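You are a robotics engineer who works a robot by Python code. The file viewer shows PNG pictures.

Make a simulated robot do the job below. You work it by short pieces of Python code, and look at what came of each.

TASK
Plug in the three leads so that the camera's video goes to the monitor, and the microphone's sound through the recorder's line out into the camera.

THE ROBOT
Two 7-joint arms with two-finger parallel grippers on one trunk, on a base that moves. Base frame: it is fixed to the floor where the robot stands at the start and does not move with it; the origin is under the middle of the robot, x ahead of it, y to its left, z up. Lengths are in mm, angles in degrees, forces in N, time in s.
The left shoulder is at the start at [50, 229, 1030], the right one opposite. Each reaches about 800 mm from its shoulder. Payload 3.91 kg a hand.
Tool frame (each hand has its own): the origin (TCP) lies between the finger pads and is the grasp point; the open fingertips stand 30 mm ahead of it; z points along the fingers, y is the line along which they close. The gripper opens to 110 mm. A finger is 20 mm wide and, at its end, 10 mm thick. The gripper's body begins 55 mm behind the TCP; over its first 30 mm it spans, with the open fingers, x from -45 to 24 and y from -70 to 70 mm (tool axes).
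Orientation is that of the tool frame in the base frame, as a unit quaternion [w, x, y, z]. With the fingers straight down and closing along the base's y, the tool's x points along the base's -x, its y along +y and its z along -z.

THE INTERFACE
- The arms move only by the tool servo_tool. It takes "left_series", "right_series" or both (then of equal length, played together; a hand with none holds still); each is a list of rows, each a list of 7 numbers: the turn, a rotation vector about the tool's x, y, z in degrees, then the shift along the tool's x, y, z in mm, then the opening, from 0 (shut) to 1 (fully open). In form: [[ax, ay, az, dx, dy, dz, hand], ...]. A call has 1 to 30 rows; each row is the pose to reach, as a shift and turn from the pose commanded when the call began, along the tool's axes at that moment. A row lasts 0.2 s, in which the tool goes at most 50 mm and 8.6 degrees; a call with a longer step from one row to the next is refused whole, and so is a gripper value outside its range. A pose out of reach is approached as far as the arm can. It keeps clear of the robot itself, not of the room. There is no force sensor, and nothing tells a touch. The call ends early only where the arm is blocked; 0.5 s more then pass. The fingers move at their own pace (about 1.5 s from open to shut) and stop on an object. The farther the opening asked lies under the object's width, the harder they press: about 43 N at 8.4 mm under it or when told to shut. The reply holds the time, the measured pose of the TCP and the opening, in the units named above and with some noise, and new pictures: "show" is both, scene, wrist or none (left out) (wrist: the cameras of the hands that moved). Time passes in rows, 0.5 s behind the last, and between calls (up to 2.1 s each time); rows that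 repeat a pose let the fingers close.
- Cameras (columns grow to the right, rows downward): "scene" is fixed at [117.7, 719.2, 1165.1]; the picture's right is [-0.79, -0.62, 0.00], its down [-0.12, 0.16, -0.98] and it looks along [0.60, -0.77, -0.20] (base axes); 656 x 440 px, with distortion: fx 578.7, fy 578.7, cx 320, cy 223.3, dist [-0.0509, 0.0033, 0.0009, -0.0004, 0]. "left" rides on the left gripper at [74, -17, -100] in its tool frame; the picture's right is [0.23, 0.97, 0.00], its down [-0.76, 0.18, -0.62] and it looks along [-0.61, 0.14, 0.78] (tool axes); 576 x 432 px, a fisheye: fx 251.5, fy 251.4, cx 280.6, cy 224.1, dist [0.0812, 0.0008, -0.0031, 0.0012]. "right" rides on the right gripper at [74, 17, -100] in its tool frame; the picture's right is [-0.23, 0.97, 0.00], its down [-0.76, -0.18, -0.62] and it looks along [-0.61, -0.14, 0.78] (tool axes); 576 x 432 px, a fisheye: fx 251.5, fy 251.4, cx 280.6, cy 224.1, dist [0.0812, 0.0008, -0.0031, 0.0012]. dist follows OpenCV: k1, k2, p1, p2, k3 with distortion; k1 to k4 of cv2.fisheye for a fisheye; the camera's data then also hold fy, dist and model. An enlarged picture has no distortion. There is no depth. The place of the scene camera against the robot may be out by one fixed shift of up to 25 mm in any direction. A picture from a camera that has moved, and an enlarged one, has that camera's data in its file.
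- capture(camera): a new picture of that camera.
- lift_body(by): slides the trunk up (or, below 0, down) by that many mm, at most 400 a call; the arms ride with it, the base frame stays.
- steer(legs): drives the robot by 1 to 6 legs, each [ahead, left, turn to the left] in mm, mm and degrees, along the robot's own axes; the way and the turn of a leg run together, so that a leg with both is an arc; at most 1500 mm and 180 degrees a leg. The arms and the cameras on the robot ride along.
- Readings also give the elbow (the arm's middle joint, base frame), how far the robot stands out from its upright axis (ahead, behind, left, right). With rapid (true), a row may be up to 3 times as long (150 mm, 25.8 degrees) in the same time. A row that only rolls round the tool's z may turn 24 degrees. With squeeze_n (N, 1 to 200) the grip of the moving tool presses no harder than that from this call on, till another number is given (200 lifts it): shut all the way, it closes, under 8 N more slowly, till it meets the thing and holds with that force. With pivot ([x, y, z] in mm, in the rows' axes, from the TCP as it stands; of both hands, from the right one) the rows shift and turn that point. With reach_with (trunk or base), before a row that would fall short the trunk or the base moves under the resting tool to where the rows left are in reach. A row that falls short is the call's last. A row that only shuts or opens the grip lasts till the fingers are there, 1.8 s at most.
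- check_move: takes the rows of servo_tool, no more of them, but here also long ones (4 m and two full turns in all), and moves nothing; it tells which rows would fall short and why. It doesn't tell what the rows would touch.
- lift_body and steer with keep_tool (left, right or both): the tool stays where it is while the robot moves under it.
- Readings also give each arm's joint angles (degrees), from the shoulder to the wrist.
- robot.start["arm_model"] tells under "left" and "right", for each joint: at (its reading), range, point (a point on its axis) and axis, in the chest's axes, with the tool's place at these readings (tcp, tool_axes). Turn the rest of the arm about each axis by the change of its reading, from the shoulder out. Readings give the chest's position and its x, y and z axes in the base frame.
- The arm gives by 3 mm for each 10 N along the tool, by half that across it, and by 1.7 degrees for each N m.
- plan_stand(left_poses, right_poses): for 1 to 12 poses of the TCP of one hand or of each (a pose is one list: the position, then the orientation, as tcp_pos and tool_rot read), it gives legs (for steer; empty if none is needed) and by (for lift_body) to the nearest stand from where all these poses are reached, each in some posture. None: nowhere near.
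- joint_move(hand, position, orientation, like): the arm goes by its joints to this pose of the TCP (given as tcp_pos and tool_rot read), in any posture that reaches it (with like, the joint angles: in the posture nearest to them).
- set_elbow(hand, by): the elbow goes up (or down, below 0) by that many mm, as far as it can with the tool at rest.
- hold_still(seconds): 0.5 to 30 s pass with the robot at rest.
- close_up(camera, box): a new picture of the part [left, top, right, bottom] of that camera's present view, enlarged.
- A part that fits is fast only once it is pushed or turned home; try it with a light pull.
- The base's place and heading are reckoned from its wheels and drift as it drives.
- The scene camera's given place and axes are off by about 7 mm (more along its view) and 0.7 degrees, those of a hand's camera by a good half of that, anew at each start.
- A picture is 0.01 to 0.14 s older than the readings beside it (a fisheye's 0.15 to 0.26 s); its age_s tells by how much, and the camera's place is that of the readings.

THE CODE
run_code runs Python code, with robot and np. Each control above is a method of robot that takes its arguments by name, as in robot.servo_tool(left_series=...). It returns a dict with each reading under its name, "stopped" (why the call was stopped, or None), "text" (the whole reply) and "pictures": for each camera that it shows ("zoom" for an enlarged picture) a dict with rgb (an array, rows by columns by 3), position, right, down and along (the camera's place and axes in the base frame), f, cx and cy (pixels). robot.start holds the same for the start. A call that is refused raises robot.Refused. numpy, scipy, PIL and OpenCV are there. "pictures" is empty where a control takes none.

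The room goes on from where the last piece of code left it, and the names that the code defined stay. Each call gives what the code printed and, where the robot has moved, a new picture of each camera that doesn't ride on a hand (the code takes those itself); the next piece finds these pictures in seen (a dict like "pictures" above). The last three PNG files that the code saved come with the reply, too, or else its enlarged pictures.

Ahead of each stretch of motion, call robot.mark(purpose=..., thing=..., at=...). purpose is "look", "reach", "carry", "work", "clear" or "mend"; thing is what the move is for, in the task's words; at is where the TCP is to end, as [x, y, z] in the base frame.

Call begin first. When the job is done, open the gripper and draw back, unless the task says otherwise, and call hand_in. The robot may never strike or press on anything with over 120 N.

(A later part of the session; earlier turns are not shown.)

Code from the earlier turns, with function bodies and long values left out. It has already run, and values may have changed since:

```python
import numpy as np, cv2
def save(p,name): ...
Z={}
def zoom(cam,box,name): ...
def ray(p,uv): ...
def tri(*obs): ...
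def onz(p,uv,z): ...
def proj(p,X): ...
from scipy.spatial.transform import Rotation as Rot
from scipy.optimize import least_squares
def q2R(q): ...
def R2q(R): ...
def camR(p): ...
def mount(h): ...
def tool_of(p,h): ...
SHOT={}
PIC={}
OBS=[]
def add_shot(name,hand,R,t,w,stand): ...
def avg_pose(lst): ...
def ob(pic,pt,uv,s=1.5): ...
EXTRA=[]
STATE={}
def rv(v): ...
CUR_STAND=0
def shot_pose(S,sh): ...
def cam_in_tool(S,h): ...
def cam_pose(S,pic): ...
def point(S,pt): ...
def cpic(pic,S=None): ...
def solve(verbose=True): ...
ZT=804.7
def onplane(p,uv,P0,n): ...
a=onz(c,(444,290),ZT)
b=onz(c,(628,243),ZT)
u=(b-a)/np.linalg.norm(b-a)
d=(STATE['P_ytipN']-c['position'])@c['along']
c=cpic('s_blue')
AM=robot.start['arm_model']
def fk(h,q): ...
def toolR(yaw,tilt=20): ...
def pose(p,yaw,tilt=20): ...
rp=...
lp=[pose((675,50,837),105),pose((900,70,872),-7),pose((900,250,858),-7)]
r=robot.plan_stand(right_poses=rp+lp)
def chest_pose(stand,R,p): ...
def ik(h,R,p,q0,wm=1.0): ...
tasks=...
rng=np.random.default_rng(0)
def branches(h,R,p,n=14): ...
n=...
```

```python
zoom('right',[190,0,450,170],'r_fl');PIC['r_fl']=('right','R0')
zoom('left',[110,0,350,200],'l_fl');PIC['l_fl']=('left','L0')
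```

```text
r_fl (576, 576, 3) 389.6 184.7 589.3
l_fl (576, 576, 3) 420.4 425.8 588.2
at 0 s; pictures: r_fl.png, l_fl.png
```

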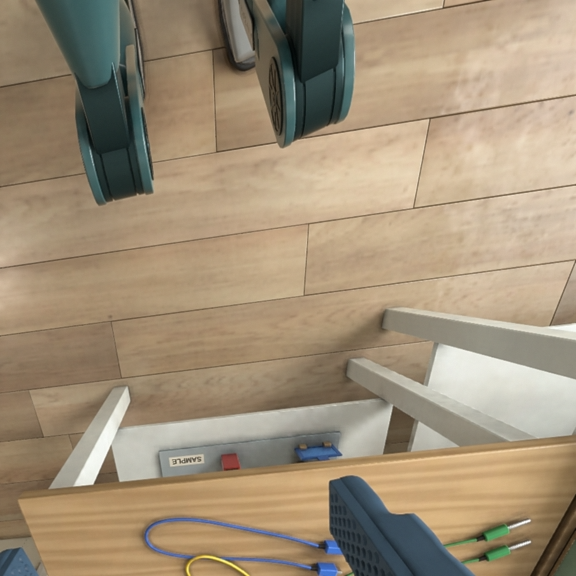

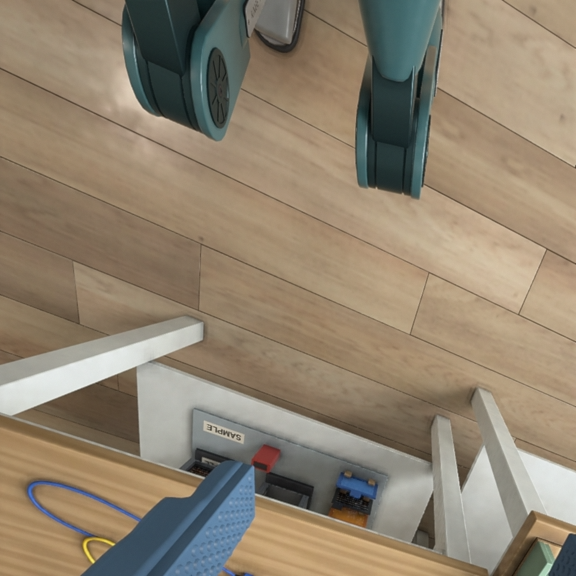

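```python
r_,l_=cpic('r_fl'),cpic('l_fl')
for n,a,b in [('kneeR',(125,200),(170,122)),('kneeL',(318,133),(390,193)),('legR',(127,387),(203,322)),('legL',(348,360),(436,416)),('legO',(386,310),(477,388)),('shelf',(112,430),(138,366)),('shelfobj',(160,451),(192,408)),('plank',(309,225),(201,245))]:
    print(n,tri((r_,a),(l_,b)))
print(onz(r_,(20,498),ZT),onz(r_,(575,440),ZT))
q0=np.array([96.,40,-117,85,73,-53,63])
for st in [(240,150,10,50),(240,170,15,50),(260,150,0,50),(220,130,20,50)]:
    print(st);q=q0.copy()
    for n,p,y in tasks:
        q,e,m,el=ik('right',*chest_pose(st,toolR(y,25),p),q);print('  ',n,q.round(0),round(e,1),round(m),el.round(0))
```

```text
kneeR (array([ 218.6, -145.5,  452.2]), array([1.8, 1.8]))
kneeL (array([216.8, 150.2, 431.3]), array([0.2, 0.2]))
legR (array([ 537. , -304.2,   13. ]), array([0.9, 0.9]))
legL (array([618.9, 330.1,  23.8]), array([3., 3.]))
legO (array([520.3, 421.3,  33.2]), array([1.4, 1.4]))
shelf (array([ 574. , -311.5,  328.1]), array([6.2, 6.2]))
shelfobj (array([ 644.5, -216.1,  320.3]), array([0.6, 0.6]))
plank (array([316.6,  35.3, 829.5]), array([7.3, 7.3]))
[ 507.5 -347.5  804.7] [595.4 351.3 804.7]
(240, 150, 10, 50)
   yF [  93.   49. -107.   83.   91.  -50.    7.] 0.0 40 [ 267. -451.    4.]
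   line [  96.   68. -107.   96.   71.  -62.   52.] 0.0 40 [ 183. -510.    9.]
   yN [  88.   49. -100.   89.   82.  -54.   16.] 0.0 47 [ 268. -450.  -11.]
   cmic [  93.   46. -100.   83.   71.  -68.   60.] 0.0 47 [ 280. -437.    7.]
   gF [ 80.  15. -88.  71.  98. -67. -42.] 0.0 38 [ 351. -288.  -51.]
   rmic [ 85.  75. -93.  94.  71. -63.  42.] 0.0 50 [ 151. -523.  -10.]
   gN [ 79.  17. -87.  82.  93. -67. -34.] 0.0 40 [ 346. -303.  -57.]
   mic [ 81.  82. -89.  87.  78. -60.  27.] 0.0 55 [ 110. -534.   -9.]
   bF [ 79.  61. -90. 114.  87. -59. -13.] 0.0 30 [ 215. -490.  -33.]
   vout [ 86.  31. -90.  74.  65. -75.  64.] 0.0 40 [ 325. -373.  -18.]
   vin [ 88.   6. -96.  60.  67. -76.  77.] 0.0 29 [ 360. -242.  -15.]
(240, 170, 15, 50)
   yF [  93.   60. -107.   88.   89.  -51.    6.] 0.0 40 [ 220. -489.    3.]
   line [  96.   79. -106.   99.   71.  -62.   48.] 0.0 41 [ 127. -530.    3.]
   yN [  91.   60. -104.   94.   83.  -53.   15.] 0.0 43 [ 222. -488.   -3.]
   cmic [  95.   57. -103.   89.   71.  -67.   60.] 0.0 44 [ 236. -478.   12.]
   gF [ 80.  26. -88.  81.  97. -66. -38.] 0.0 49 [ 333. -348.  -50.]
   rmic [ 79.  85. -87.  96.  73. -62.  39.] 0.0 48 [  97. -536.   -8.]
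   gN [ 82.  29. -92.  91.  95. -63. -31.] 0.0 52 [ 329. -360.  -41.]
   mic [ 82.  92. -91.  88.  81. -58.  22.] 0.0 55 [  61. -539.   -2.]
   bF [ 80.  72. -92. 118.  88. -57. -16.] 0.0 26 [ 161. -518.  -21.]
   vout [ 87.  43. -91.  82.  65. -75.  66.] 0.0 40 [ 290. -425.  -15.]
   vin [  91.   18. -101.   72.   69.  -75.   82.] 0.0 40 [ 351. -306.    2.]
(260, 150, 0, 50)
   yF [  91.   35. -105.   76.   92.  -51.    5.] 0.0 42 [ 315. -391.   -0.]
   line [  96.   54. -107.   91.   73.  -61.   52.] 0.0 40 [ 248. -468.   14.]
   yN [ 87.  35. -98.  83.  83. -56.  13.] 0.0 49 [ 314. -391.  -18.]
   cmic [ 91.  32. -99.  76.  72. -68.  58.] 0.0 47 [ 324. -374.    4.]
   gF [ 81.   0. -89.  63.  99. -68. -46.] 0.0 23 [ 356. -212.  -49.]
   rmic [ 87.  60. -95.  90.  72. -63.  43.] 0.0 52 [ 220. -489.   -9.]
   gN [ 80.   4. -90.  75.  96. -67. -38.] 0.0 27 [ 356. -231.  -53.]
   mic [ 87.  69. -95.  84.  78. -60.  28.] 0.0 52 [ 182. -510.   -9.]
   bF [ 82.  47. -94. 109.  88. -59. -14.] 0.0 35 [ 273. -443.  -31.]
   vout [ 88.  17. -93.  66.  68. -73.  61.] 0.0 40 [ 352. -299.  -12.]
   vin [ 85.  -9. -93.  50.  64. -76.  71.] 0.0 14 [ 352. -162.  -26.]
(220, 130, 20, 50)
   yF [  93.   61. -107.   87.   88.  -51.   11.] 0.0 40 [ 215. -492.    3.]
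   line [  96.   81. -106.  100.   69.  -64.   53.] 0.0 41 [ 118. -532.    2.]
   yN [  90.   61. -103.   93.   81.  -53.   19.] 0.0 44 [ 219. -490.   -3.]
   cmic [  95.   58. -103.   88.   70.  -69.   63.] 0.0 44 [ 232. -480.   10.]
   gF [ 79.  26. -86.  76.  96. -67. -38.] 0.0 48 [ 334. -345.  -51.]
   rmic [ 78.  87. -87.  98.  71. -63.  44.] 0.0 46 [  85. -538.   -6.]
   gN [ 76.  28. -83.  86.  90. -68. -30.] 0.0 47 [ 326. -356.  -65.]
   mic [ 75.  95. -86.  92.  79. -57.  29.] 0.0 52 [  42. -539.    4.]
   bF [ 75.  72. -87. 118.  85. -58. -10.] 0.0 26 [ 161. -518.  -29.]
   vout [ 87.  43. -92.  79.  66. -75.  68.] 0.0 40 [ 290. -426.  -11.]
   vin [  91.   17. -101.   65.   70.  -75.   81.] 0.0 40 [ 352. -302.   -1.]
at 0 s; pictures: none, as the robot has not moved
```

```python
st=(240,135,10,0);q=q0.copy()
for n,p,y in tasks:
    q,e,m,el=ik('right',*chest_pose(st,toolR(y,25),p),q);print('  ',n,q.round(0),round(e,1),round(m),el.round(0))
Rc,pc=chest_pose(st,toolR(10,25),(780,-80,1000));q,e,m,el=ik('right',Rc,pc,q0);print(q,e,m,el,pc)
qlike=q;Ppre=pc+[0,0,1030];Rpre=Rc
```

```text
yF [  98.   48. -106.   84.   93.  -56.    9.] 0.0 41 [ 270. -447.   26.]
   line [ 103.   67. -107.   97.   75.  -68.   52.] 0.0 40 [ 186. -507.   27.]
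   yN [ 91.  48. -95.  90.  84. -61.  17.] 0.0 52 [ 272. -446.    2.]
   cmic [ 96.  44. -97.  83.  73. -75.  59.] 0.0 40 [ 285. -431.   23.]
   gF [ 86.  12. -88.  70. 102. -70. -40.] 0.0 35 [ 356. -276.  -20.]
   rmic [ 94.  74. -95.  96.  74. -70.  43.] 0.0 45 [ 155. -521.    6.]
   gN [ 85.  15. -87.  81.  98. -69. -32.] 0.0 38 [ 353. -291.  -23.]
   mic [ 89.  82. -89.  90.  78. -68.  28.] 0.0 47 [ 111. -534.   -0.]
   bF [ 85.  59. -88. 115.  91. -64. -10.] 0.0 29 [ 226. -485.  -15.]
   vout [ 97.  29. -99.  72.  75. -75.  65.] 0.0 40 [ 330. -361.   30.]
   vin [  95.    3. -100.   58.   75.  -77.   75.] 0.0 26 [ 360. -227.   25.]
[ 126.5   61.9 -109.   106.2   92.7  -80.    43.2] 0.0013895049169904154 34.97697714140527 [ 184.9 -493.4   91.6] [ 494.5 -305.5  -30. ]
at 0 s; pictures: none, as the robot has not moved
```

```python
def show(r):
    print('t',r['clock'],'stopped',r['stopped'],'tcp',r['right_tcp_pos'],'rot',r['right_tool_rot'],'w',r['right_grip_width'],'q',r['right_joint angles'],'base',r['robot x, y, heading'],'chest',r['chest position'])
robot.mark(purpose='reach',thing='yellow lead, first plug',at=[780,-80,1000])
try:
    r=robot.joint_move(hand='right',position=Ppre.tolist(),orientation=list(map(float,R2q(Rpre))),like=qlike.tolist());print(r['text'])
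except robot.Refused as e: print('refused',e)
```

```text
clock: 4.9
left_tcp_pos: [347.1, 231.1, 1177.8]
left_tool_rot: [0.0, 0.0, 1.0, 0.0]
left_grip_width: 109.9
left_joint angles: [-11.3, 143.9, 45.6, 92.5, 145.8, -103.8, 38.4]
left_elbow: [116.1, 400.5, 1280.4]
right_tcp_pos: [494.3, -306.3, 999.3]
right_tool_rot: [0.218, -0.001, 0.976, -0.002]
right_grip_width: 109.9
right_joint angles: [124.3, 62.2, -106.1, 106.2, 91.8, -81.3, 43.2]
right_elbow: [186.2, -492.1, 1113.3]
trunk travel left (down, up): [-250.0, 253.0]
robot x, y, heading: [-3.0, -0.9, 0.1]
stands out: [516.0, 295.0, 475.0, 561.0]
chest position: [-1.0, 1.4, 1030.5]
chest axes: [[1.0, 0.0, 0.0], [0.0, 1.0, 0.0], [0.0, 0.0, 1.0]]
at 5 s; pictures: scene
```

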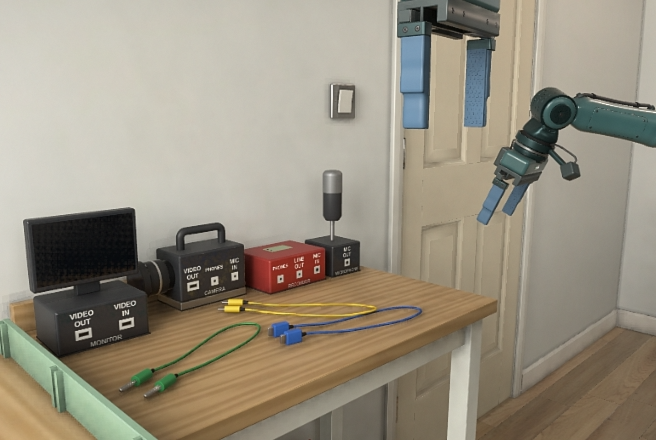

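```python
LAST=r
def snap(name,stand=None,extra=None):
    a=robot.capture(camera='right');p=a['pictures']['right'];Z[name]=p;save(p,name+'.png')
    l=[(q2R(LAST['right_tool_rot']),np.array(LAST['right_tcp_pos'])),tool_of(p,'right')]
    if extra is not None: l.append(extra)
    add_shot(name,'right',*avg_pose(l),LAST['right_grip_width'],CUR_STAND if stand is None else stand);PIC[name]=('right',name)
    print([x[1] for x in l],[np.degrees(Rot.from_matrix(x[0]@l[0][0].T).as_rotvec()).round(2).tolist() for x in l])
def rz(name,shot,box): zoom('right',box,name);PIC[name]=('right',shot)
def sz(name,box): zoom('scene',box,name);PIC[name]=('scene',None)
snap('R1',extra=(Rpre,Ppre))
sz('s_g1',[455,120,615,230])
```

```text
[array([ 494.3, -306.3,  999.3]), array([ 494.3, -304.8,  999.5]), array([ 494.5, -305.5, 1000. ])] [[0.0, 0.0, 0.0], [0.04, 0.23, -0.08], [0.25, 0.18, -0.06]]
s_g1 (444, 656, 3) 2297.0 -535.9 417.2
at 5 s; pictures: R1.png, s_g1.png
```

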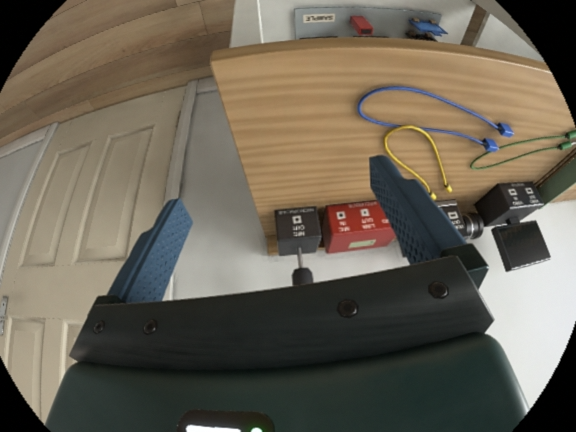

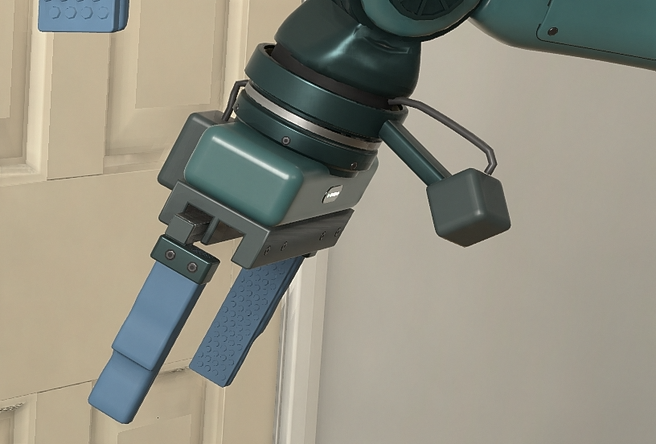

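```python
rz('R1a','R1',[270,170,390,260]);rz('R1b','R1',[410,110,540,230]);sz('s_t1',[465,170,535,230])
```

```text
R1a (576, 576, 3) 1140.0 48.5 332.4
R1b (576, 576, 3) 576.4 -318.3 475.0
s_t1 (444, 656, 3) 4243.7 -1000.3 394.8
at 5 s; pictures: R1a.png, R1b.png, s_t1.png
```

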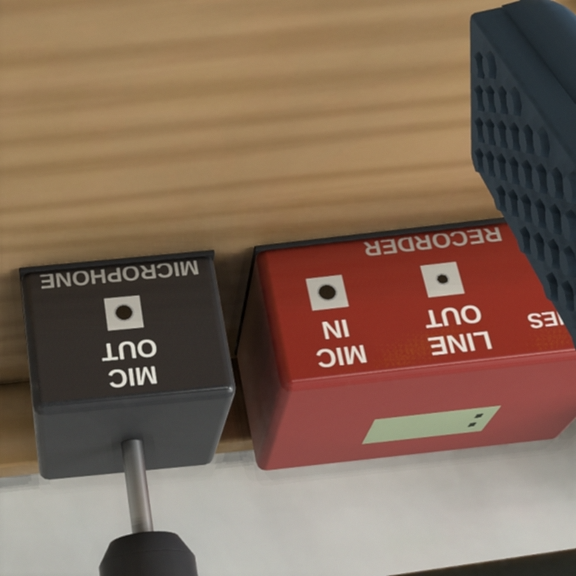

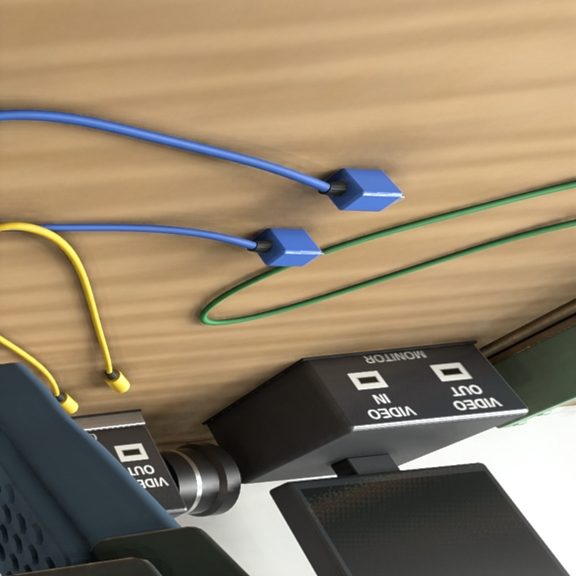

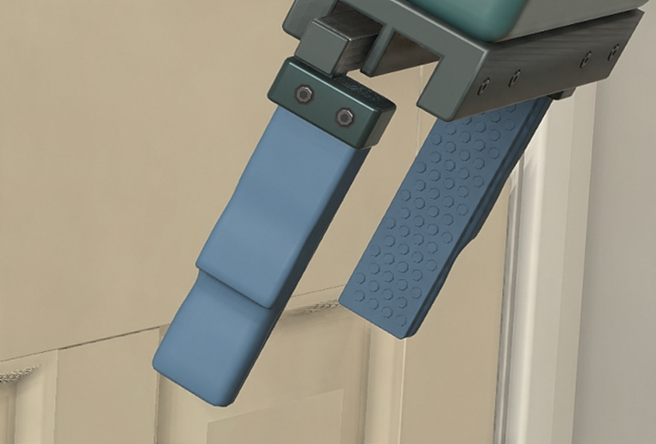

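```python
ob('R1a','micout',(123.5,312.5),1);ob('R1a','recmic',(327,292),1);ob('R1a','line',(442.5,279),1)
ob('R1b','vin',(367.5,380.5),1);ob('R1b','mvout',(451,372),1);ob('R1b','cvout',(131,452.5),1)
ob('s_mon','vin',(438,220),1.5);ob('s_mon','mvout',(157,291),1.5);ob('s_cam','cvout',(170,242),1.5)
ob('R1b','bbootN',(327,188),1.5);ob('R1b','bbootF',(255,246),1.5)
ob('s_t1',('F','R1',-1,-1),(338,303),1.5);ob('s_t1',('F','R1',1,-1),(401,340),1.5)
solve()
robot.mark(purpose='reach',thing='yellow lead, first plug',at=[780,-80,1000])
# a leg with a turn is an arc: pre-rotate the way by half the turn
w=rv([0,0,-5])@np.array([243,136,0])
r=robot.steer(legs=[[float(w[0]),float(w[1]),10]]);LAST=r;print(r['text'])
```

```text
cam_scene [-11.17, 4.41, -4.64, 0.91, -0.34, -0.21] +- [2.01, 3.41, 1.43, 0.11, 0.07, 0.18]
cam_left [-0.08, 0.8, -0.11, -0.1, 0.17, 0.05] +- [2.17, 2.54, 2.11, 0.23, 0.23, 0.17]
cam_right [-1.51, 5.9, 7.98, -0.67, -0.65, -0.01] +- [0.76, 0.64, 1.39, 0.24, 0.2, 0.12]
fing [-0.11, 0.58, -0.13] +- [0.12, 0.56, 0.4]
shot_R0 [0.16, -0.18, -0.16, 0.01, 0.23, -0.18] +- [0.4, 0.44, 0.4, 0.07, 0.17, 0.1]
shot_L0 [-0.09, -0.02, 0.45, -0.0, 0.0, 0.0] +- [0.43, 0.44, 0.49, 0.07, 0.07, 0.07]
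shot_R1 [-0.06, 0.19, -0.24, -0.12, -0.88, 0.1] +- [0.43, 0.45, 0.45, 0.09, 0.21, 0.09]
P_micout [860.81, -328.62, 821.56] +- [2.16, 1.8, 2.08]
P_recmic [875.3, -235.87, 822.01] +- [2.17, 1.62, 2.1]
P_line [881.84, -183.67, 822.25] +- [2.19, 1.59, 2.14]
P_recph [888.11, -131.05, 823.38] +- [2.54, 1.94, 2.26]
P_gtipN [708.67, 327.08, 802.67] +- [2.22, 2.05, 2.5]
P_gtipF [747.65, 338.16, 802.44] +- [2.36, 2.11, 2.58]
P_gbootN [725.22, 261.16, 803.36] +- [2.17, 1.88, 2.4]
P_gbootF [764.13, 272.12, 802.81] +- [2.31, 1.95, 2.5]
P_ytipF [921.12, 2.55, 800.57] +- [2.79, 1.91, 2.53]
P_ytipN [896.85, 34.94, 800.67] +- [2.64, 1.82, 2.48]
P_ybootF [879.34, -28.02, 801.45] +- [2.58, 1.86, 2.38]
P_ybootN [854.28, 4.15, 801.63] +- [2.43, 1.75, 2.33]
P_bbootF [717.27, 24.75, 807.31] +- [1.79, 1.51, 1.96]
P_bbootN [678.97, 36.9, 807.47] +- [1.7, 1.49, 1.89]
P_vin [911.99, 218.3, 822.14] +- [2.87, 2.18, 2.77]
P_mvout [923.8, 287.89, 821.7] +- [3.1, 2.34, 2.94]
P_cvout [950.1, 46.73, 838.36] +- [2.72, 1.93, 2.55]
rms 0.7002932950956717
  big s_rec micout [0.3 4.6]
  big R1a micout [0.2 2.3]
  big s_t1 ('F', 'R1', -1, -1) [-1.  -3.6]
clock: 7.1
left_tcp_pos: [537.8, 425.3, 1178.8]
left_tool_rot: [0.001, -0.085, 0.996, 0.0]
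left_grip_width: 109.9
left_joint angles: [-11.3, 143.9, 45.6, 92.5, 145.8, -103.8, 38.4]
left_elbow: [277.0, 552.4, 1281.6]
right_tcp_pos: [775.4, -78.7, 1000.5]
right_tool_rot: [0.215, -0.084, 0.973, 0.02]
right_grip_width: 109.9
right_joint angles: [124.3, 62.1, -106.0, 105.8, 92.3, -81.3, 42.9]
right_elbow: [503.6, -318.0, 1114.3]
trunk travel left (down, up): [-249.0, 254.0]
robot x, y, heading: [235.5, 137.9, 10.0]
stands out: [517.0, 295.0, 475.0, 561.0]
chest position: [234.2, 137.7, 1028.9]
chest axes: [[0.9853, 0.1706, -0.0001], [-0.1706, 0.9853, 0.0], [0.0001, 0.0, 1.0]]
at 7 s; pictures: scene
```

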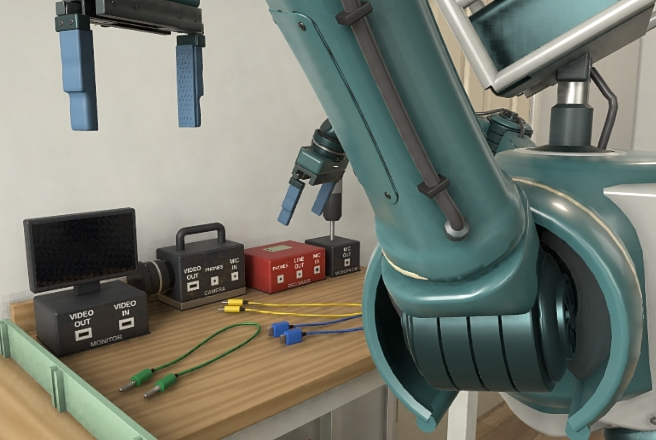

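```python
CUR_STAND=1
for n in ['R1','R1a','R1b']: print(n,Z[n]['position'],np.round(Z[n]['along'],4).tolist(),np.round(Z[n]['right'],4).tolist())
snap('R2')
sz('s_t2',[265,170,355,230])
```

```text
R1 [ 385.  -287.2 1058.9] [0.8803, -0.144, -0.4521] [0.2068, 0.974, 0.0926]
R1a [ 385.  -287.2 1058.9] [0.8803, -0.144, -0.4521] [0.2068, 0.974, 0.0926]
R1b [ 385.  -287.2 1058.9] [0.8803, -0.144, -0.4521] [0.2068, 0.974, 0.0926]
[array([ 775.4,  -78.7, 1000.5]), array([ 774.8,  -77.6, 1000.7])] [[0.0, 0.0, 0.0], [-0.01, -0.02, 0.07]]
s_t2 (444, 656, 3) 4213.9 400.7 391.7
at 7 s; pictures: R2.png, s_t2.png
```

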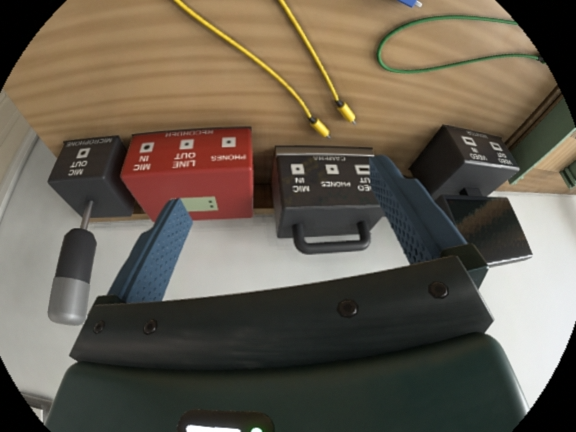

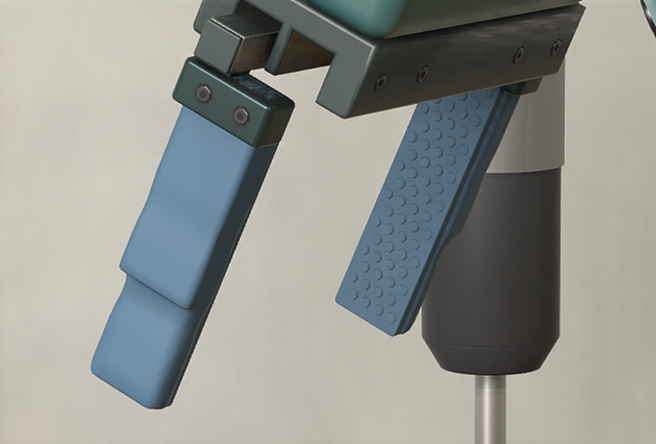

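```python
rz('R2a','R2',[60,100,260,200]);rz('R2b','R2',[270,85,380,195]);rz('R2c','R2',[430,110,520,190])
```

```text
R2a (576, 576, 3) 518.6 618.4 486.9
R2b (576, 576, 3) 1126.2 61.0 706.8
R2c (576, 576, 3) 837.9 -549.9 619.1
at 7 s; pictures: R2a.png, R2b.png, R2c.png
```

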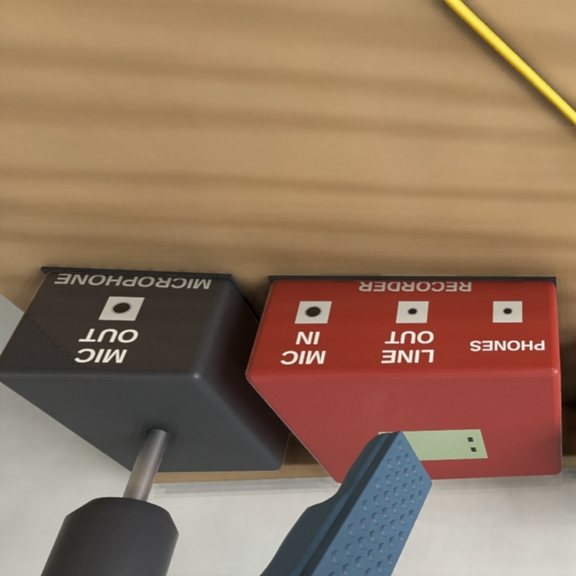

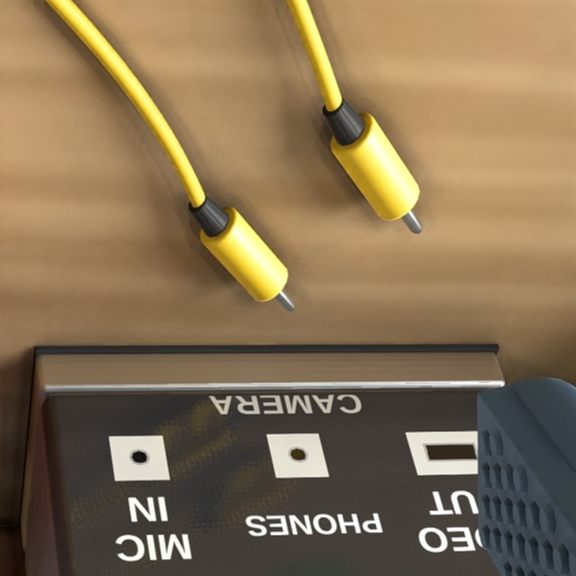

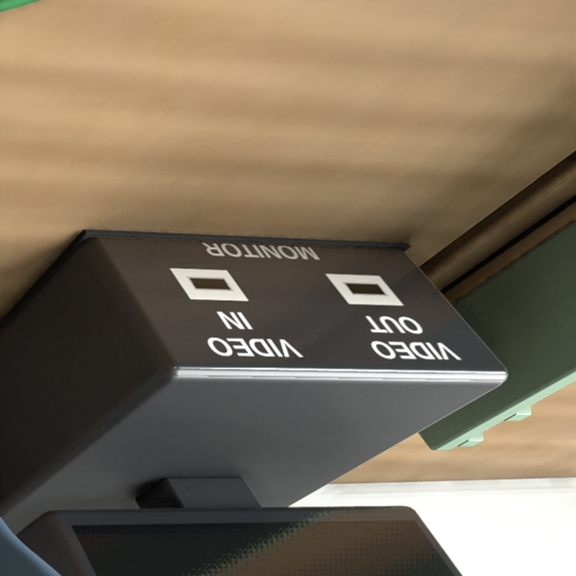

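```python
for pt,uv in [('micout',(121.5,308)),('recmic',(313,311.5)),('line',(412.5,311.5)),('recph',(508,311.5))]: ob('R2a',pt,uv,1)
for pt,uv in [('cmic',(139,457)),('cph',(298,454.5)),('ytipF',(293,308.5)),('ytipN',(419,231)),('ybootF',(197,203)),('ybootN',(333,107))]: ob('R2b',pt,uv,1 if pt[0]=='c' else 2)
ob('s_cam','cmic',(417,184),1.5);ob('s_cam','cph',(297.5,212),1.5)
ob('R2c','vin',(209,284),1);ob('R2c','mvout',(364.5,289.5),1)
ob('s_t2',('F','R2',-1,-1),(334,300.5),1.5);ob('s_t2',('F','R2',1,-1),(395,337),1.5)
PRI={'cam_scene':[15,15,15,.7,.7,.7],'cam_left':[4,4,4,.5,.5,.5],'cam_right':[4,4,4,.5,.5,.5],'fing':[.4,.6,.4],'k_scene':[1.5],'k_left':[1.5],'k_right':[1.5]}
SHOTSIG=[.5,.5,.5,.1,.1,.1]
def cpic(pic,S=None):
    S=S or STATE;R,t=cam_pose(S,pic);p=dict(Z[pic]);k=1+S.get('k_'+PIC[pic][0],[0])[0]/100
    p.update(position=t,right=R[:,0],down=R[:,1],along=R[:,2],f=p['f']*k)
    if 'fy' in p: p['fy']=p['fy']*k
    return p
def solve(verbose=True,only=None):
    pri=dict(PRI);used={PIC[o[0]][1] for o in OBS}|{o[1][1] for o in OBS if isinstance(o[1],tuple)}
    for sh,s in SHOT.items():
        if 'shot_'+sh not in STATE: STATE['shot_'+sh]=np.zeros(6)
        if sh not in used: continue
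        pri['shot_'+sh]=s.get('sig',SHOTSIG)
        if s['stand']!=CUR_STAND: pri['stand%d'%s['stand']]=[8,8,.8]
    for k in pri:
        if k not in STATE: STATE[k]=np.zeros(len(pri[k]))
    pts=[]
    for pic,pt,uv,s in OBS:
        if isinstance(pt,tuple) and pt[0]=='F': continue
        n='P_'+(pt[2] if isinstance(pt,tuple) else pt)
        if n not in pts: pts.append(n)
        if n not in STATE:
            if isinstance(pt,tuple): STATE[n]=np.array([-25.,0,35])
            else: STATE[n]=tri(*[(cpic(a),c) for a,b,c,d in OBS if b==pt])[0]
    keys=list(pri)+pts;sz=[len(STATE[k]) for k in keys];off=np.r_[0,np.cumsum(sz)]
    def unpack(x):
        S=dict(STATE);S.update({k:x[off[i]:off[i+1]] for i,k in enumerate(keys)});return S
    def res(x):
        S=unpack(x);r=[];cp={}
        for pic,pt,uv,s in OBS:
            key=PIC[pic]
            if key not in cp: cp[key]=cam_pose(S,pic)
            R,t=cp[key];c=R.T@(point(S,pt)-t);p=Z[pic];f=p['f']*(1+S['k_'+key[0]][0]/100)
            r.append((np.array([p['cx']+f*c[0]/c[2],p['cy']+f*c[1]/c[2]])-uv)/s)
        for k in pri: r.append(S[k]/np.array(pri[k]))
        for f in EXTRA: r.append(np.atleast_1d(f(S)))
        return np.concatenate(r)
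    o=least_squares(res,np.concatenate([STATE[k] for k in keys]),loss='soft_l1',f_scale=2.0,max_nfev=15)
    STATE.update(unpack(o.x));sd=np.sqrt(np.diag(np.linalg.pinv(o.jac.T@o.jac)))
    if verbose:
        for i,k in enumerate(keys):
            if only is None or any(s in k for s in only): print(k,np.round(STATE[k],2).tolist(),'+-',np.round(sd[off[i]:off[i+1]],2).tolist())
    r=o.fun[:2*len(OBS)].reshape(-1,2)
    print('rms',np.sqrt((r**2).mean()),'cost',o.cost)
    for (pic,pt,uv,s),e in zip(OBS,r):
        if np.abs(e).max()>2: print('  big',pic,pt,e*s)
solve()
```

```text
cam_scene [-11.73, 0.45, -6.6, 1.04, -0.54, 0.03] +- [4.83, 7.71, 1.5, 0.1, 0.21, 0.12]
cam_left [-0.57, 0.22, -0.17, -0.33, 0.09, 0.15] +- [3.44, 3.35, 3.52, 0.3, 0.32, 0.21]
cam_right [-1.41, 5.92, 9.11, -0.86, -0.68, -0.02] +- [0.76, 0.55, 1.17, 0.18, 0.18, 0.11]
fing [-0.12, 0.25, 0.12] +- [0.11, 0.4, 0.4]
k_scene [-0.71] +- [0.94]
k_left [0.23] +- [0.71]
k_right [0.14] +- [0.42]
shot_R0 [0.02, -0.1, -0.03, 0.11, 0.06, -0.23] +- [0.42, 0.48, 0.43, 0.1, 0.1, 0.13]
stand0 [-2.7, 1.9, 0.12] +- [1.72, 3.15, 0.19]
shot_L0 [0.04, 0.02, 0.25, 0.0, -0.01, 0.0] +- [0.47, 0.49, 0.49, 0.1, 0.1, 0.1]
shot_R1 [-0.08, 0.1, 0.04, -0.11, -1.22, 0.27] +- [0.47, 0.49, 0.45, 0.09, 0.13, 0.14]
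shot_R2 [0.12, -0.35, -0.59, -0.25, 0.11, -0.06] +- [0.5, 0.54, 0.58, 0.12, 0.11, 0.1]
P_micout [859.7, -324.31, 824.51] +- [1.62, 1.55, 1.39]
P_recmic [874.6, -231.79, 824.69] +- [1.6, 1.21, 1.35]
P_line [881.34, -179.59, 824.88] +- [1.58, 1.08, 1.34]
P_recph [887.68, -127.23, 825.65] +- [1.68, 1.07, 1.46]
P_gtipN [707.73, 329.28, 804.5] +- [2.07, 1.72, 1.79]
P_gtipF [746.72, 340.44, 804.4] +- [2.14, 1.75, 1.79]
P_gbootN [724.39, 263.58, 805.15] +- [1.81, 1.55, 1.65]
P_gbootF [763.33, 274.61, 804.73] +- [1.89, 1.59, 1.67]
P_ytipF [921.07, 6.08, 803.08] +- [1.8, 1.12, 1.51]
P_ytipN [896.93, 38.17, 802.97] +- [1.66, 1.11, 1.48]
P_ybootF [879.72, -25.05, 803.47] +- [1.56, 0.99, 1.46]
P_ybootN [855.04, 6.88, 803.54] +- [1.46, 0.99, 1.43]
P_bbootF [716.4, 27.83, 808.9] +- [1.15, 1.21, 1.32]
P_bbootN [678.08, 39.88, 808.9] +- [1.15, 1.26, 1.31]
P_vin [909.84, 222.33, 825.18] +- [1.97, 1.51, 1.56]
P_mvout [921.43, 291.82, 824.99] +- [2.22, 1.69, 1.69]
P_cvout [948.76, 51.0, 841.38] +- [1.96, 1.36, 1.42]
P_cmic [935.11, -44.18, 841.6] +- [1.75, 0.95, 1.37]
P_cph [941.38, 3.69, 841.67] +- [1.77, 1.04, 1.38]
rms 0.5336505231864458 cost 57.55202504909446
at 7 s; pictures: none, as the robot has not moved
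```

```python
from scipy.interpolate import PchipInterpolator
CMD=dict(R=SHOT['R2']['R'].copy(),t=SHOT['R2']['t'].copy(),w=110.)
def rows_for(wps,v=35,a=6.5,nmin=2,ease=True):
    # wps: list of (pos,R,opening mm); smooth path from the commanded pose
    P=[CMD['t']]+[np.array(w[0],float) for w in wps];Rs=[CMD['R']]+[w[1] for w in wps];W=[CMD['w']]+[w[2] for w in wps]
    V=np.array([np.degrees(Rot.from_matrix(R@CMD['R'].T).as_rotvec()) for R in Rs]);P=np.array(P)
    s=np.r_[0,np.cumsum(np.maximum(np.maximum(np.linalg.norm(np.diff(P,axis=0),axis=1)/v,np.linalg.norm(np.diff(V,axis=0),axis=1)/a),np.maximum(np.abs(np.diff(W))/16,1e-3)))]
    f=PchipInterpolator(s,np.c_[P,V,W]);n=max(nmin,int(np.ceil(s[-1]*(1.2 if ease else 1))))
    while True:
        u=np.arange(1,n+1)/n
        if ease: u=0.5*u+0.5*(3*u**2-2*u**3)
        X=f(u*s[-1]);D=np.diff(np.r_[f([0]),X],axis=0)
        if np.linalg.norm(D[:,:3],axis=1).max()<48 and np.linalg.norm(D[:,3:6],axis=1).max()<8.3: break
        n+=1
    return [list(map(float,np.r_[CMD['R'].T@x[3:6],CMD['R'].T@(x[:3]-CMD['t']),np.clip(x[6]/110,0,1)])) for x in X]
LOG=[]
def send(rows,**kw):
    global LAST
    r=robot.servo_tool(right_series=rows,**kw);LAST=r;e=np.array(rows[-1])
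    CMD['t']=CMD['t']+CMD['R']@e[3:6];CMD['R']=CMD['R']@rv(e[:3]);CMD['w']=e[6]*110
    dt=np.array(r['right_tcp_pos'])-CMD['t'];dr=np.degrees(Rot.from_matrix(q2R(r['right_tool_rot'])@CMD['R'].T).as_rotvec())
    LOG.append((CMD['t'].copy(),dt,dr));show(r);print('rows',len(rows),'cmd',CMD['t'],'read-cmd',dt,dr.round(2).tolist())
    if r['stopped'] or 'short' in r['text']: print(r['text'])
    return r
def go(wps,v=35,a=6.5,nmin=2,check=True,**kw):
    rows=rows_for(wps,v,a,nmin)
    assert len(rows)<=30,len(rows)
    return send(rows,**kw)
def dirv(yaw): return np.array([np.cos(np.radians(yaw)),np.sin(np.radians(yaw)),0])
def grasp_tcp(tip,yaw,back,zt,tilt=25,clear=1.0):
    # fingertip centre 'back' mm behind the plug's tip, lowest corner 'clear' above the table
    c=np.array(tip,float)-dirv(yaw)*back;c[2]=zt+clear+10*np.sin(np.radians(tilt))
    return c-toolR(yaw,tilt)[:,2]*30
d=STATE['P_ytipF']-STATE['P_ybootF'];yawF=np.degrees(np.arctan2(d[1],d[0]));print(yawF,np.linalg.norm(d))
ZT=797.4
g=grasp_tcp(STATE['P_ytipF'],yawF,26.5,ZT);print(g)
pre=g+np.array([0,0,42])-dirv(yawF)*14
rows=rows_for([(pre,toolR(yawF,25),30)]);print(robot.check_move(right_series=rows)['text'])
robot.mark(purpose='reach',thing='yellow lead, first plug',at=g.tolist())
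send(rows)
snap('R3')
```

```text
36.97247640041159 51.76271619455543
[889.8 -17.5 829.8]
every row is in reach
t 8.8 stopped None tcp [877.7, -24.1, 870.3] rot [0.205, -0.309, 0.926, 0.07] w 29.5 q [101.5, 47.7, -105.9, 80.8, 96.6, -59.2, 5.2] base [235.9, 138.2, 10.0] chest [235.1, 139.2, 1030.9]
rows 6 cmd [878.6 -25.9 871.8] read-cmd [-0.9  1.8 -1.5] [0.15, 0.08, -0.03]
[array([877.7, -24.1, 870.3]), array([878.6, -23.3, 870.8])] [[0.0, 0.0, 0.0], [-0.21, -0.13, 0.02]]
at 9 s; pictures: scene, R3.png
```

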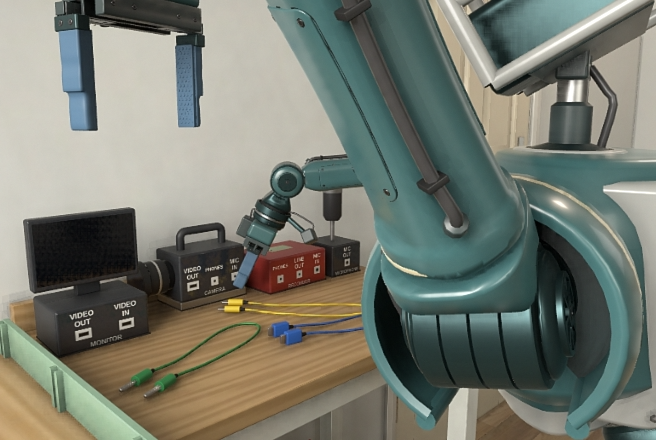

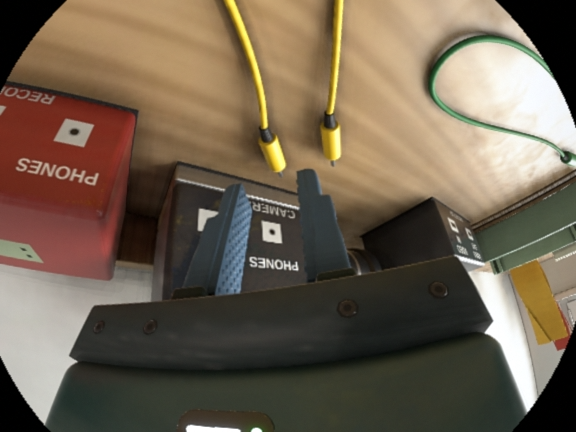

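```python
rz('R3a','R3',[215,105,355,245]);sz('s_t3',[195,250,285,315]);rz('R3b','R3',[30,90,130,190])
```

```text
R3a (576, 576, 3) 955.2 269.0 492.9
s_t3 (444, 656, 3) 3932.6 873.0 -181.3
R3b (576, 576, 3) 685.5 1030.2 615.0
at 9 s; pictures: R3a.png, s_t3.png, R3b.png
```

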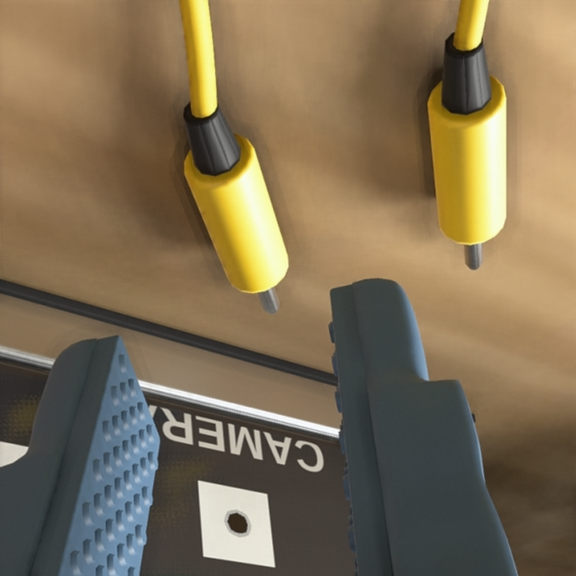

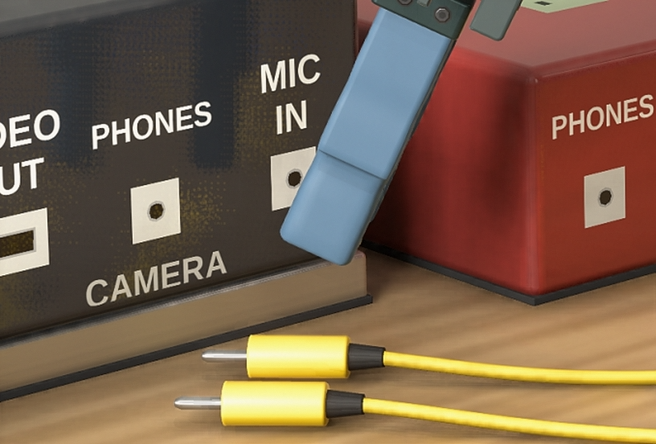

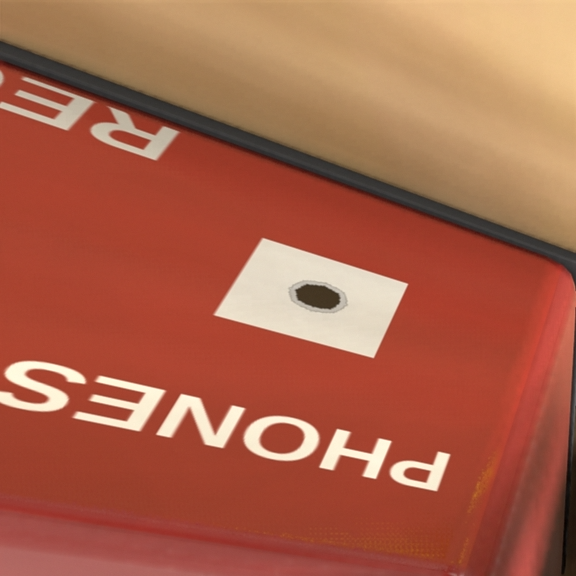

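```python
for pt,uv,s in [('cph',(237.5,523.5),1),('ytipF',(272,310),2.5),('ytipN',(473.5,266),2.5),('ybootF',(203,113),3),('ybootN',(465,45),3),(('F','R3',1,-1),(121,334),2),(('F','R3',-1,-1),(160,437),3),(('F','R3',1,1),(330,290),2)]: ob('R3a',pt,uv,s)
ob('R3b','recph',(318,296.5),1.5)
def point(S,pt):
    if isinstance(pt,tuple):
        R,t=shot_pose(S,pt[1]);w=SHOT[pt[1]]['w']/2
        if pt[0]=='F':
            if len(pt)==5:   # screws on the finger holder
                f=S['screw'];return t+R@np.array([pt[2]*(5.5+f[0]),pt[3]*(w+15+f[1]),-45+f[2]])
            f=S['fing'];return t+R@np.array([pt[2]*(10+f[0]),pt[3]*(w+f[1]),30+f[2]])
        if pt[0]=='T': return t+R@S['P_'+pt[2]]
    return S['P_'+pt]
PRI['screw']=[5,5,8]
ob('s_fing',('F','L0',-1,1,'s'),(99,102),1);ob('s_fing',('F','L0',1,1,'s'),(139,98.5),1);ob('s_fing',('F','R0',1,1,'s'),(415.5,150),1)
ob('s_t1',('F','R1',-1,1,'s'),(303,94));ob('s_t1',('F','R1',1,1,'s'),(344,117))
ob('s_t2',('F','R2',-1,1,'s'),(204,93));ob('s_t2',('F','R2',1,1,'s'),(241,116))
ob('s_t3',('F','R3',1,1,'s'),(441,14))
for s in ['R0','L0','R1']: SHOT[s]['sig']=[1.5,1.5,1.5,.5,.5,.5]
SHOTSIG=[.6,.6,.6,.2,.2,.2]
solve()
```

```text
cam_scene [-13.29, 6.86, -3.03, 0.96, -0.36, 0.03] +- [4.7, 6.41, 2.77, 0.15, 0.23, 0.14]
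cam_left [-0.2, 0.3, -0.19, -0.18, 0.15, 0.2] +- [3.46, 3.39, 3.54, 0.34, 0.34, 0.33]
cam_right [-1.24, 4.66, 7.78, -0.62, -0.21, 0.02] +- [0.62, 0.53, 0.85, 0.21, 0.19, 0.13]
fing [-0.14, 0.67, -0.02] +- [0.11, 0.21, 0.4]
k_scene [1.13] +- [0.76]
k_left [-0.05] +- [0.72]
k_right [-0.04] +- [0.4]
screw [0.09, 1.11, -4.32] +- [0.15, 1.15, 0.6]
shot_R0 [0.4, -2.16, -0.67, 0.06, 0.22, -0.42] +- [1.01, 1.68, 0.9, 0.2, 0.21, 0.23]
stand0 [0.74, 0.28, 0.25] +- [2.13, 3.4, 0.25]
shot_L0 [-0.32, -0.15, 1.02, -0.01, -0.09, -0.05] +- [1.32, 1.43, 1.24, 0.27, 0.35, 0.29]
shot_R1 [-0.05, 2.48, 0.47, -0.27, -1.22, -0.02] +- [1.22, 1.75, 0.95, 0.17, 0.19, 0.23]
shot_R2 [-0.34, -0.53, -0.25, -0.23, 0.12, -0.19] +- [0.56, 0.57, 0.45, 0.15, 0.16, 0.17]
shot_R3 [0.36, 0.51, 0.12, -0.02, 0.06, 0.06] +- [0.57, 0.58, 0.52, 0.18, 0.17, 0.18]
P_micout [855.91, -319.94, 827.81] +- [1.44, 1.49, 1.31]
P_recmic [870.14, -228.59, 828.28] +- [1.3, 1.08, 1.15]
P_line [876.63, -177.06, 828.55] +- [1.22, 0.9, 1.08]
P_recph [882.88, -125.66, 829.05] +- [1.24, 0.83, 1.13]
P_gtipN [705.55, 328.35, 808.73] +- [1.81, 1.74, 1.56]
P_gtipF [743.94, 339.31, 808.81] +- [1.85, 1.75, 1.56]
P_gbootN [722.12, 262.82, 809.28] +- [1.55, 1.55, 1.4]
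P_gbootF [760.43, 273.68, 809.06] +- [1.59, 1.56, 1.4]
P_ytipF [915.76, 6.41, 807.15] +- [1.13, 0.81, 1.03]
P_ytipN [891.94, 38.24, 806.96] +- [1.03, 0.85, 1.01]
P_ybootF [875.12, -24.36, 807.39] +- [0.97, 0.71, 1.02]
P_ybootN [850.98, 7.1, 807.26] +- [0.88, 0.75, 0.99]
P_bbootF [714.67, 28.33, 812.55] +- [0.93, 1.06, 1.06]
P_bbootN [676.86, 40.29, 812.46] +- [0.97, 1.13, 1.09]
P_vin [904.23, 221.03, 829.27] +- [1.33, 1.36, 1.17]
P_mvout [915.39, 290.04, 829.29] +- [1.54, 1.57, 1.31]
P_cvout [942.42, 51.16, 845.07] +- [1.36, 1.11, 1.0]
P_cmic [929.71, -43.49, 844.95] +- [1.2, 0.71, 0.97]
P_cph [935.72, 3.95, 845.2] +- [1.12, 0.76, 0.89]
rms 0.6327851131214167 cost 43.70478485350927
  big r1 ytipF [0.5 2.1]
  big s_t1 ('F', 'R1', -1, -1) [-4.8 -4.2]
  big s_t1 ('F', 'R1', 1, -1) [-3.1 -1.1]
  big s_fing ('F', 'R0', 1, 1, 's') [-2.5  0.1]
  big s_t1 ('F', 'R1', 1, 1, 's') [3.2 1.9]
at 9 s; pictures: none, as the robot has not moved
```

```python
r=robot.hold_still(seconds=0.5);LAST=r;show(r)
snap('R3h');rz('R3ha','R3h',[215,105,355,245])
def shift(a,b,box):
    x0,y0,x1,y1=box;A=cv2.cvtColor(Z[a]['rgb'],cv2.COLOR_RGB2GRAY).astype(np.float32)[y0:y1,x0:x1];B=cv2.cvtColor(Z[b]['rgb'],cv2.COLOR_RGB2GRAY).astype(np.float32)[y0:y1,x0:x1]
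    return cv2.phaseCorrelate(A,B,cv2.createHanningWindow(A.shape[::-1],cv2.CV_32F))
print(shift('R3a','R3ha',(170,440,320,576)),shift('R3a','R3ha',(400,10,540,280)),shift('R3a','R3ha',(20,330,160,576)))
```

```text
t 9.3 stopped None tcp [877.6, -24.3, 870.4] rot [0.206, -0.308, 0.927, 0.068] w 29.5 q [101.6, 47.8, -105.9, 80.8, 96.6, -59.2, 5.2] base [235.9, 138.2, 10.0] chest [235.1, 139.2, 1030.9]
[array([877.6, -24.3, 870.4]), array([878.6, -23.5, 870.9])] [[0.0, 0.0, 0.0], [-0.06, -0.01, 0.16]]
R3ha (576, 576, 3) 955.2 269.0 492.9
((2.1591447793975647, -2.436542868082256), 0.9059069189318905) ((0.8732613212662557, -1.5860217814552868), 0.912621243157014) ((0.11834706900057768, -0.19094165696338905), 0.8433123026953803)
at 9 s; pictures: scene, R3h.png, R3ha.png
```

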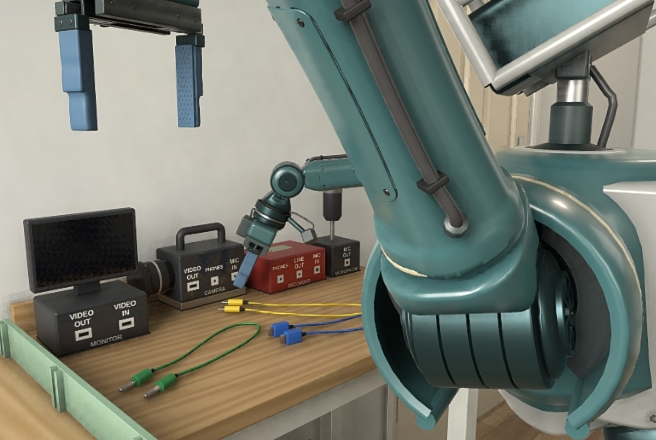

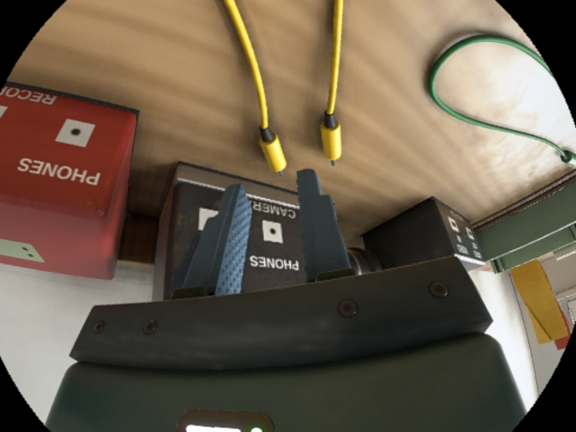

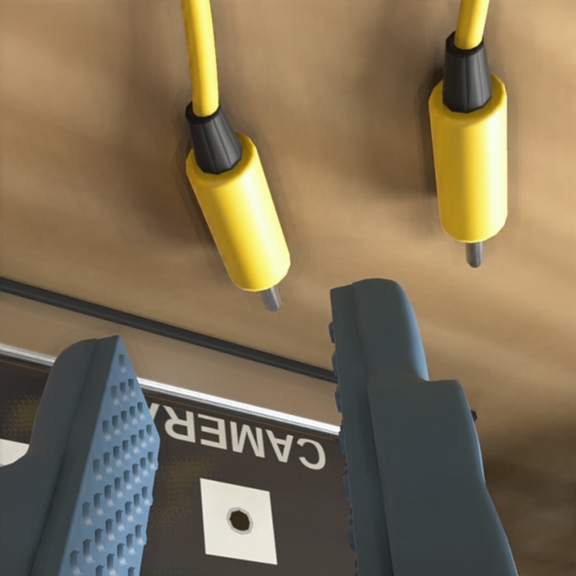

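```python
SHOT['R1s']=dict(SHOT['R1']);SHOT['R1']['sig']=[4,4,4,1.5,1.5,1.5];SHOT['R1s']['sig']=[1,1,1,.3,.3,.3]
for i,o in enumerate(OBS):
    if o[0]=='s_t1': OBS[i]=(o[0],(o[1][0],'R1s')+o[1][2:],o[2],o[3])
solve(only=['cam_','shot','y','line','fing','k_'])
def rel_go(shot,R,t):
    # target (true frame) -> commanded frame, by the offset found at that shot
    Rs,ts=shot_pose(STATE,shot);c=SHOT[shot]['cmd'];return np.array(t)+(c[1]-ts),(c[0]@Rs.T)@R
SHOT['R3']['cmd']=(CMD['R'].copy(),CMD['t'].copy())
d=STATE['P_ytipF']-STATE['P_ybootF'];yawF=np.degrees(np.arctan2(d[1],d[0]));print(yawF,np.linalg.norm(d))
ZT=(STATE['P_ytipF'][2]+STATE['P_ybootF'][2])/2-6.0;print(ZT)
g=grasp_tcp(STATE['P_ytipF'],yawF,25.5,ZT,clear=1.3);print(g,rel_go('R3',toolR(yawF,25),g)[0])
```

```text
cam_scene [-4.44, 1.97, -3.98, 0.92, -0.16, -0.05] +- [4.61, 6.1, 2.63, 0.15, 0.22, 0.13]
cam_left [0.32, 0.93, -0.15, -0.12, 0.27, 0.22] +- [3.45, 3.43, 3.54, 0.34, 0.35, 0.33]
cam_right [-2.03, 4.77, 7.06, -0.2, -0.33, 0.07] +- [0.62, 0.54, 0.88, 0.2, 0.19, 0.13]
fing [-0.21, 0.68, -0.0] +- [0.1, 0.21, 0.4]
k_scene [0.49] +- [0.73]
k_left [-0.19] +- [0.73]
k_right [0.17] +- [0.45]
shot_R0 [-0.12, -0.48, -0.62, 0.09, -0.02, -0.1] +- [0.89, 1.38, 0.82, 0.19, 0.21, 0.21]
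shot_L0 [-0.15, 0.0, 0.57, -0.08, -0.02, 0.05] +- [1.29, 1.42, 1.19, 0.26, 0.35, 0.28]
shot_R1 [1.62, 3.8, 0.75, -0.31, -1.43, 0.62] +- [1.98, 2.25, 1.97, 0.18, 0.33, 0.27]
shot_R2 [-0.09, -0.45, -0.13, -0.22, 0.0, -0.16] +- [0.54, 0.56, 0.43, 0.15, 0.15, 0.16]
shot_R3 [0.07, 0.44, 0.14, 0.08, 0.1, 0.06] +- [0.54, 0.56, 0.53, 0.18, 0.17, 0.18]
shot_R1s [0.08, 0.0, -0.02, -0.05, 0.07, -0.15] +- [0.89, 0.98, 0.76, 0.2, 0.27, 0.23]
P_line [875.77, -176.75, 828.9] +- [1.28, 0.99, 1.13]
P_ytipF [915.04, 6.16, 807.19] +- [1.12, 0.79, 1.05]
P_ytipN [891.34, 37.96, 807.09] +- [1.01, 0.84, 1.03]
P_ybootF [874.5, -24.44, 807.56] +- [0.95, 0.69, 1.04]
P_ybootN [850.45, 7.02, 807.54] +- [0.85, 0.73, 1.0]
rms 0.36336486017247505 cost 18.932701925628486
37.048317731394306 50.785571612123725
801.3723513203752
[884.6 -16.8 834.1] [884.9 -19.5 835.2]
at 9 s; pictures: none, as the robot has not moved
```

```python
t,R=rel_go('R3',toolR(yawF,25),g)
go([(t+[0,0,14]-dirv(yawF)*3,R,28),(t,R,28)],v=14)
def snapc(n): snap(n);SHOT[n]['cmd']=(CMD['R'].copy(),CMD['t'].copy());STATE.setdefault('shot_'+n,np.zeros(6))
snapc('R4');rz('R4a','R4',[215,125,345,255]);sz('s_t4',[195,255,285,320])
```

```text
t 10.6 stopped None tcp [884.6, -18.1, 833.5] rot [0.206, -0.309, 0.926, 0.069] w 28.3 q [97.0, 45.9, -106.0, 78.3, 95.0, -55.4, 4.9] base [235.9, 138.2, 10.0] chest [235.1, 139.2, 1030.9]
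rows 4 cmd [884.9 -19.5 835.2] read-cmd [-0.3  1.4 -1.7] [0.2, 0.06, -0.09]
[array([884.6, -18.1, 833.5]), array([885.2, -18. , 834.2])] [[0.0, 0.0, 0.0], [0.06, -0.01, -0.06]]
R4a (576, 576, 3) 1051.1 290.6 441.4
s_t4 (444, 656, 3) 3932.6 873.0 -215.6
at 11 s; pictures: scene, R4.png, R4a.png, s_t4.png
```

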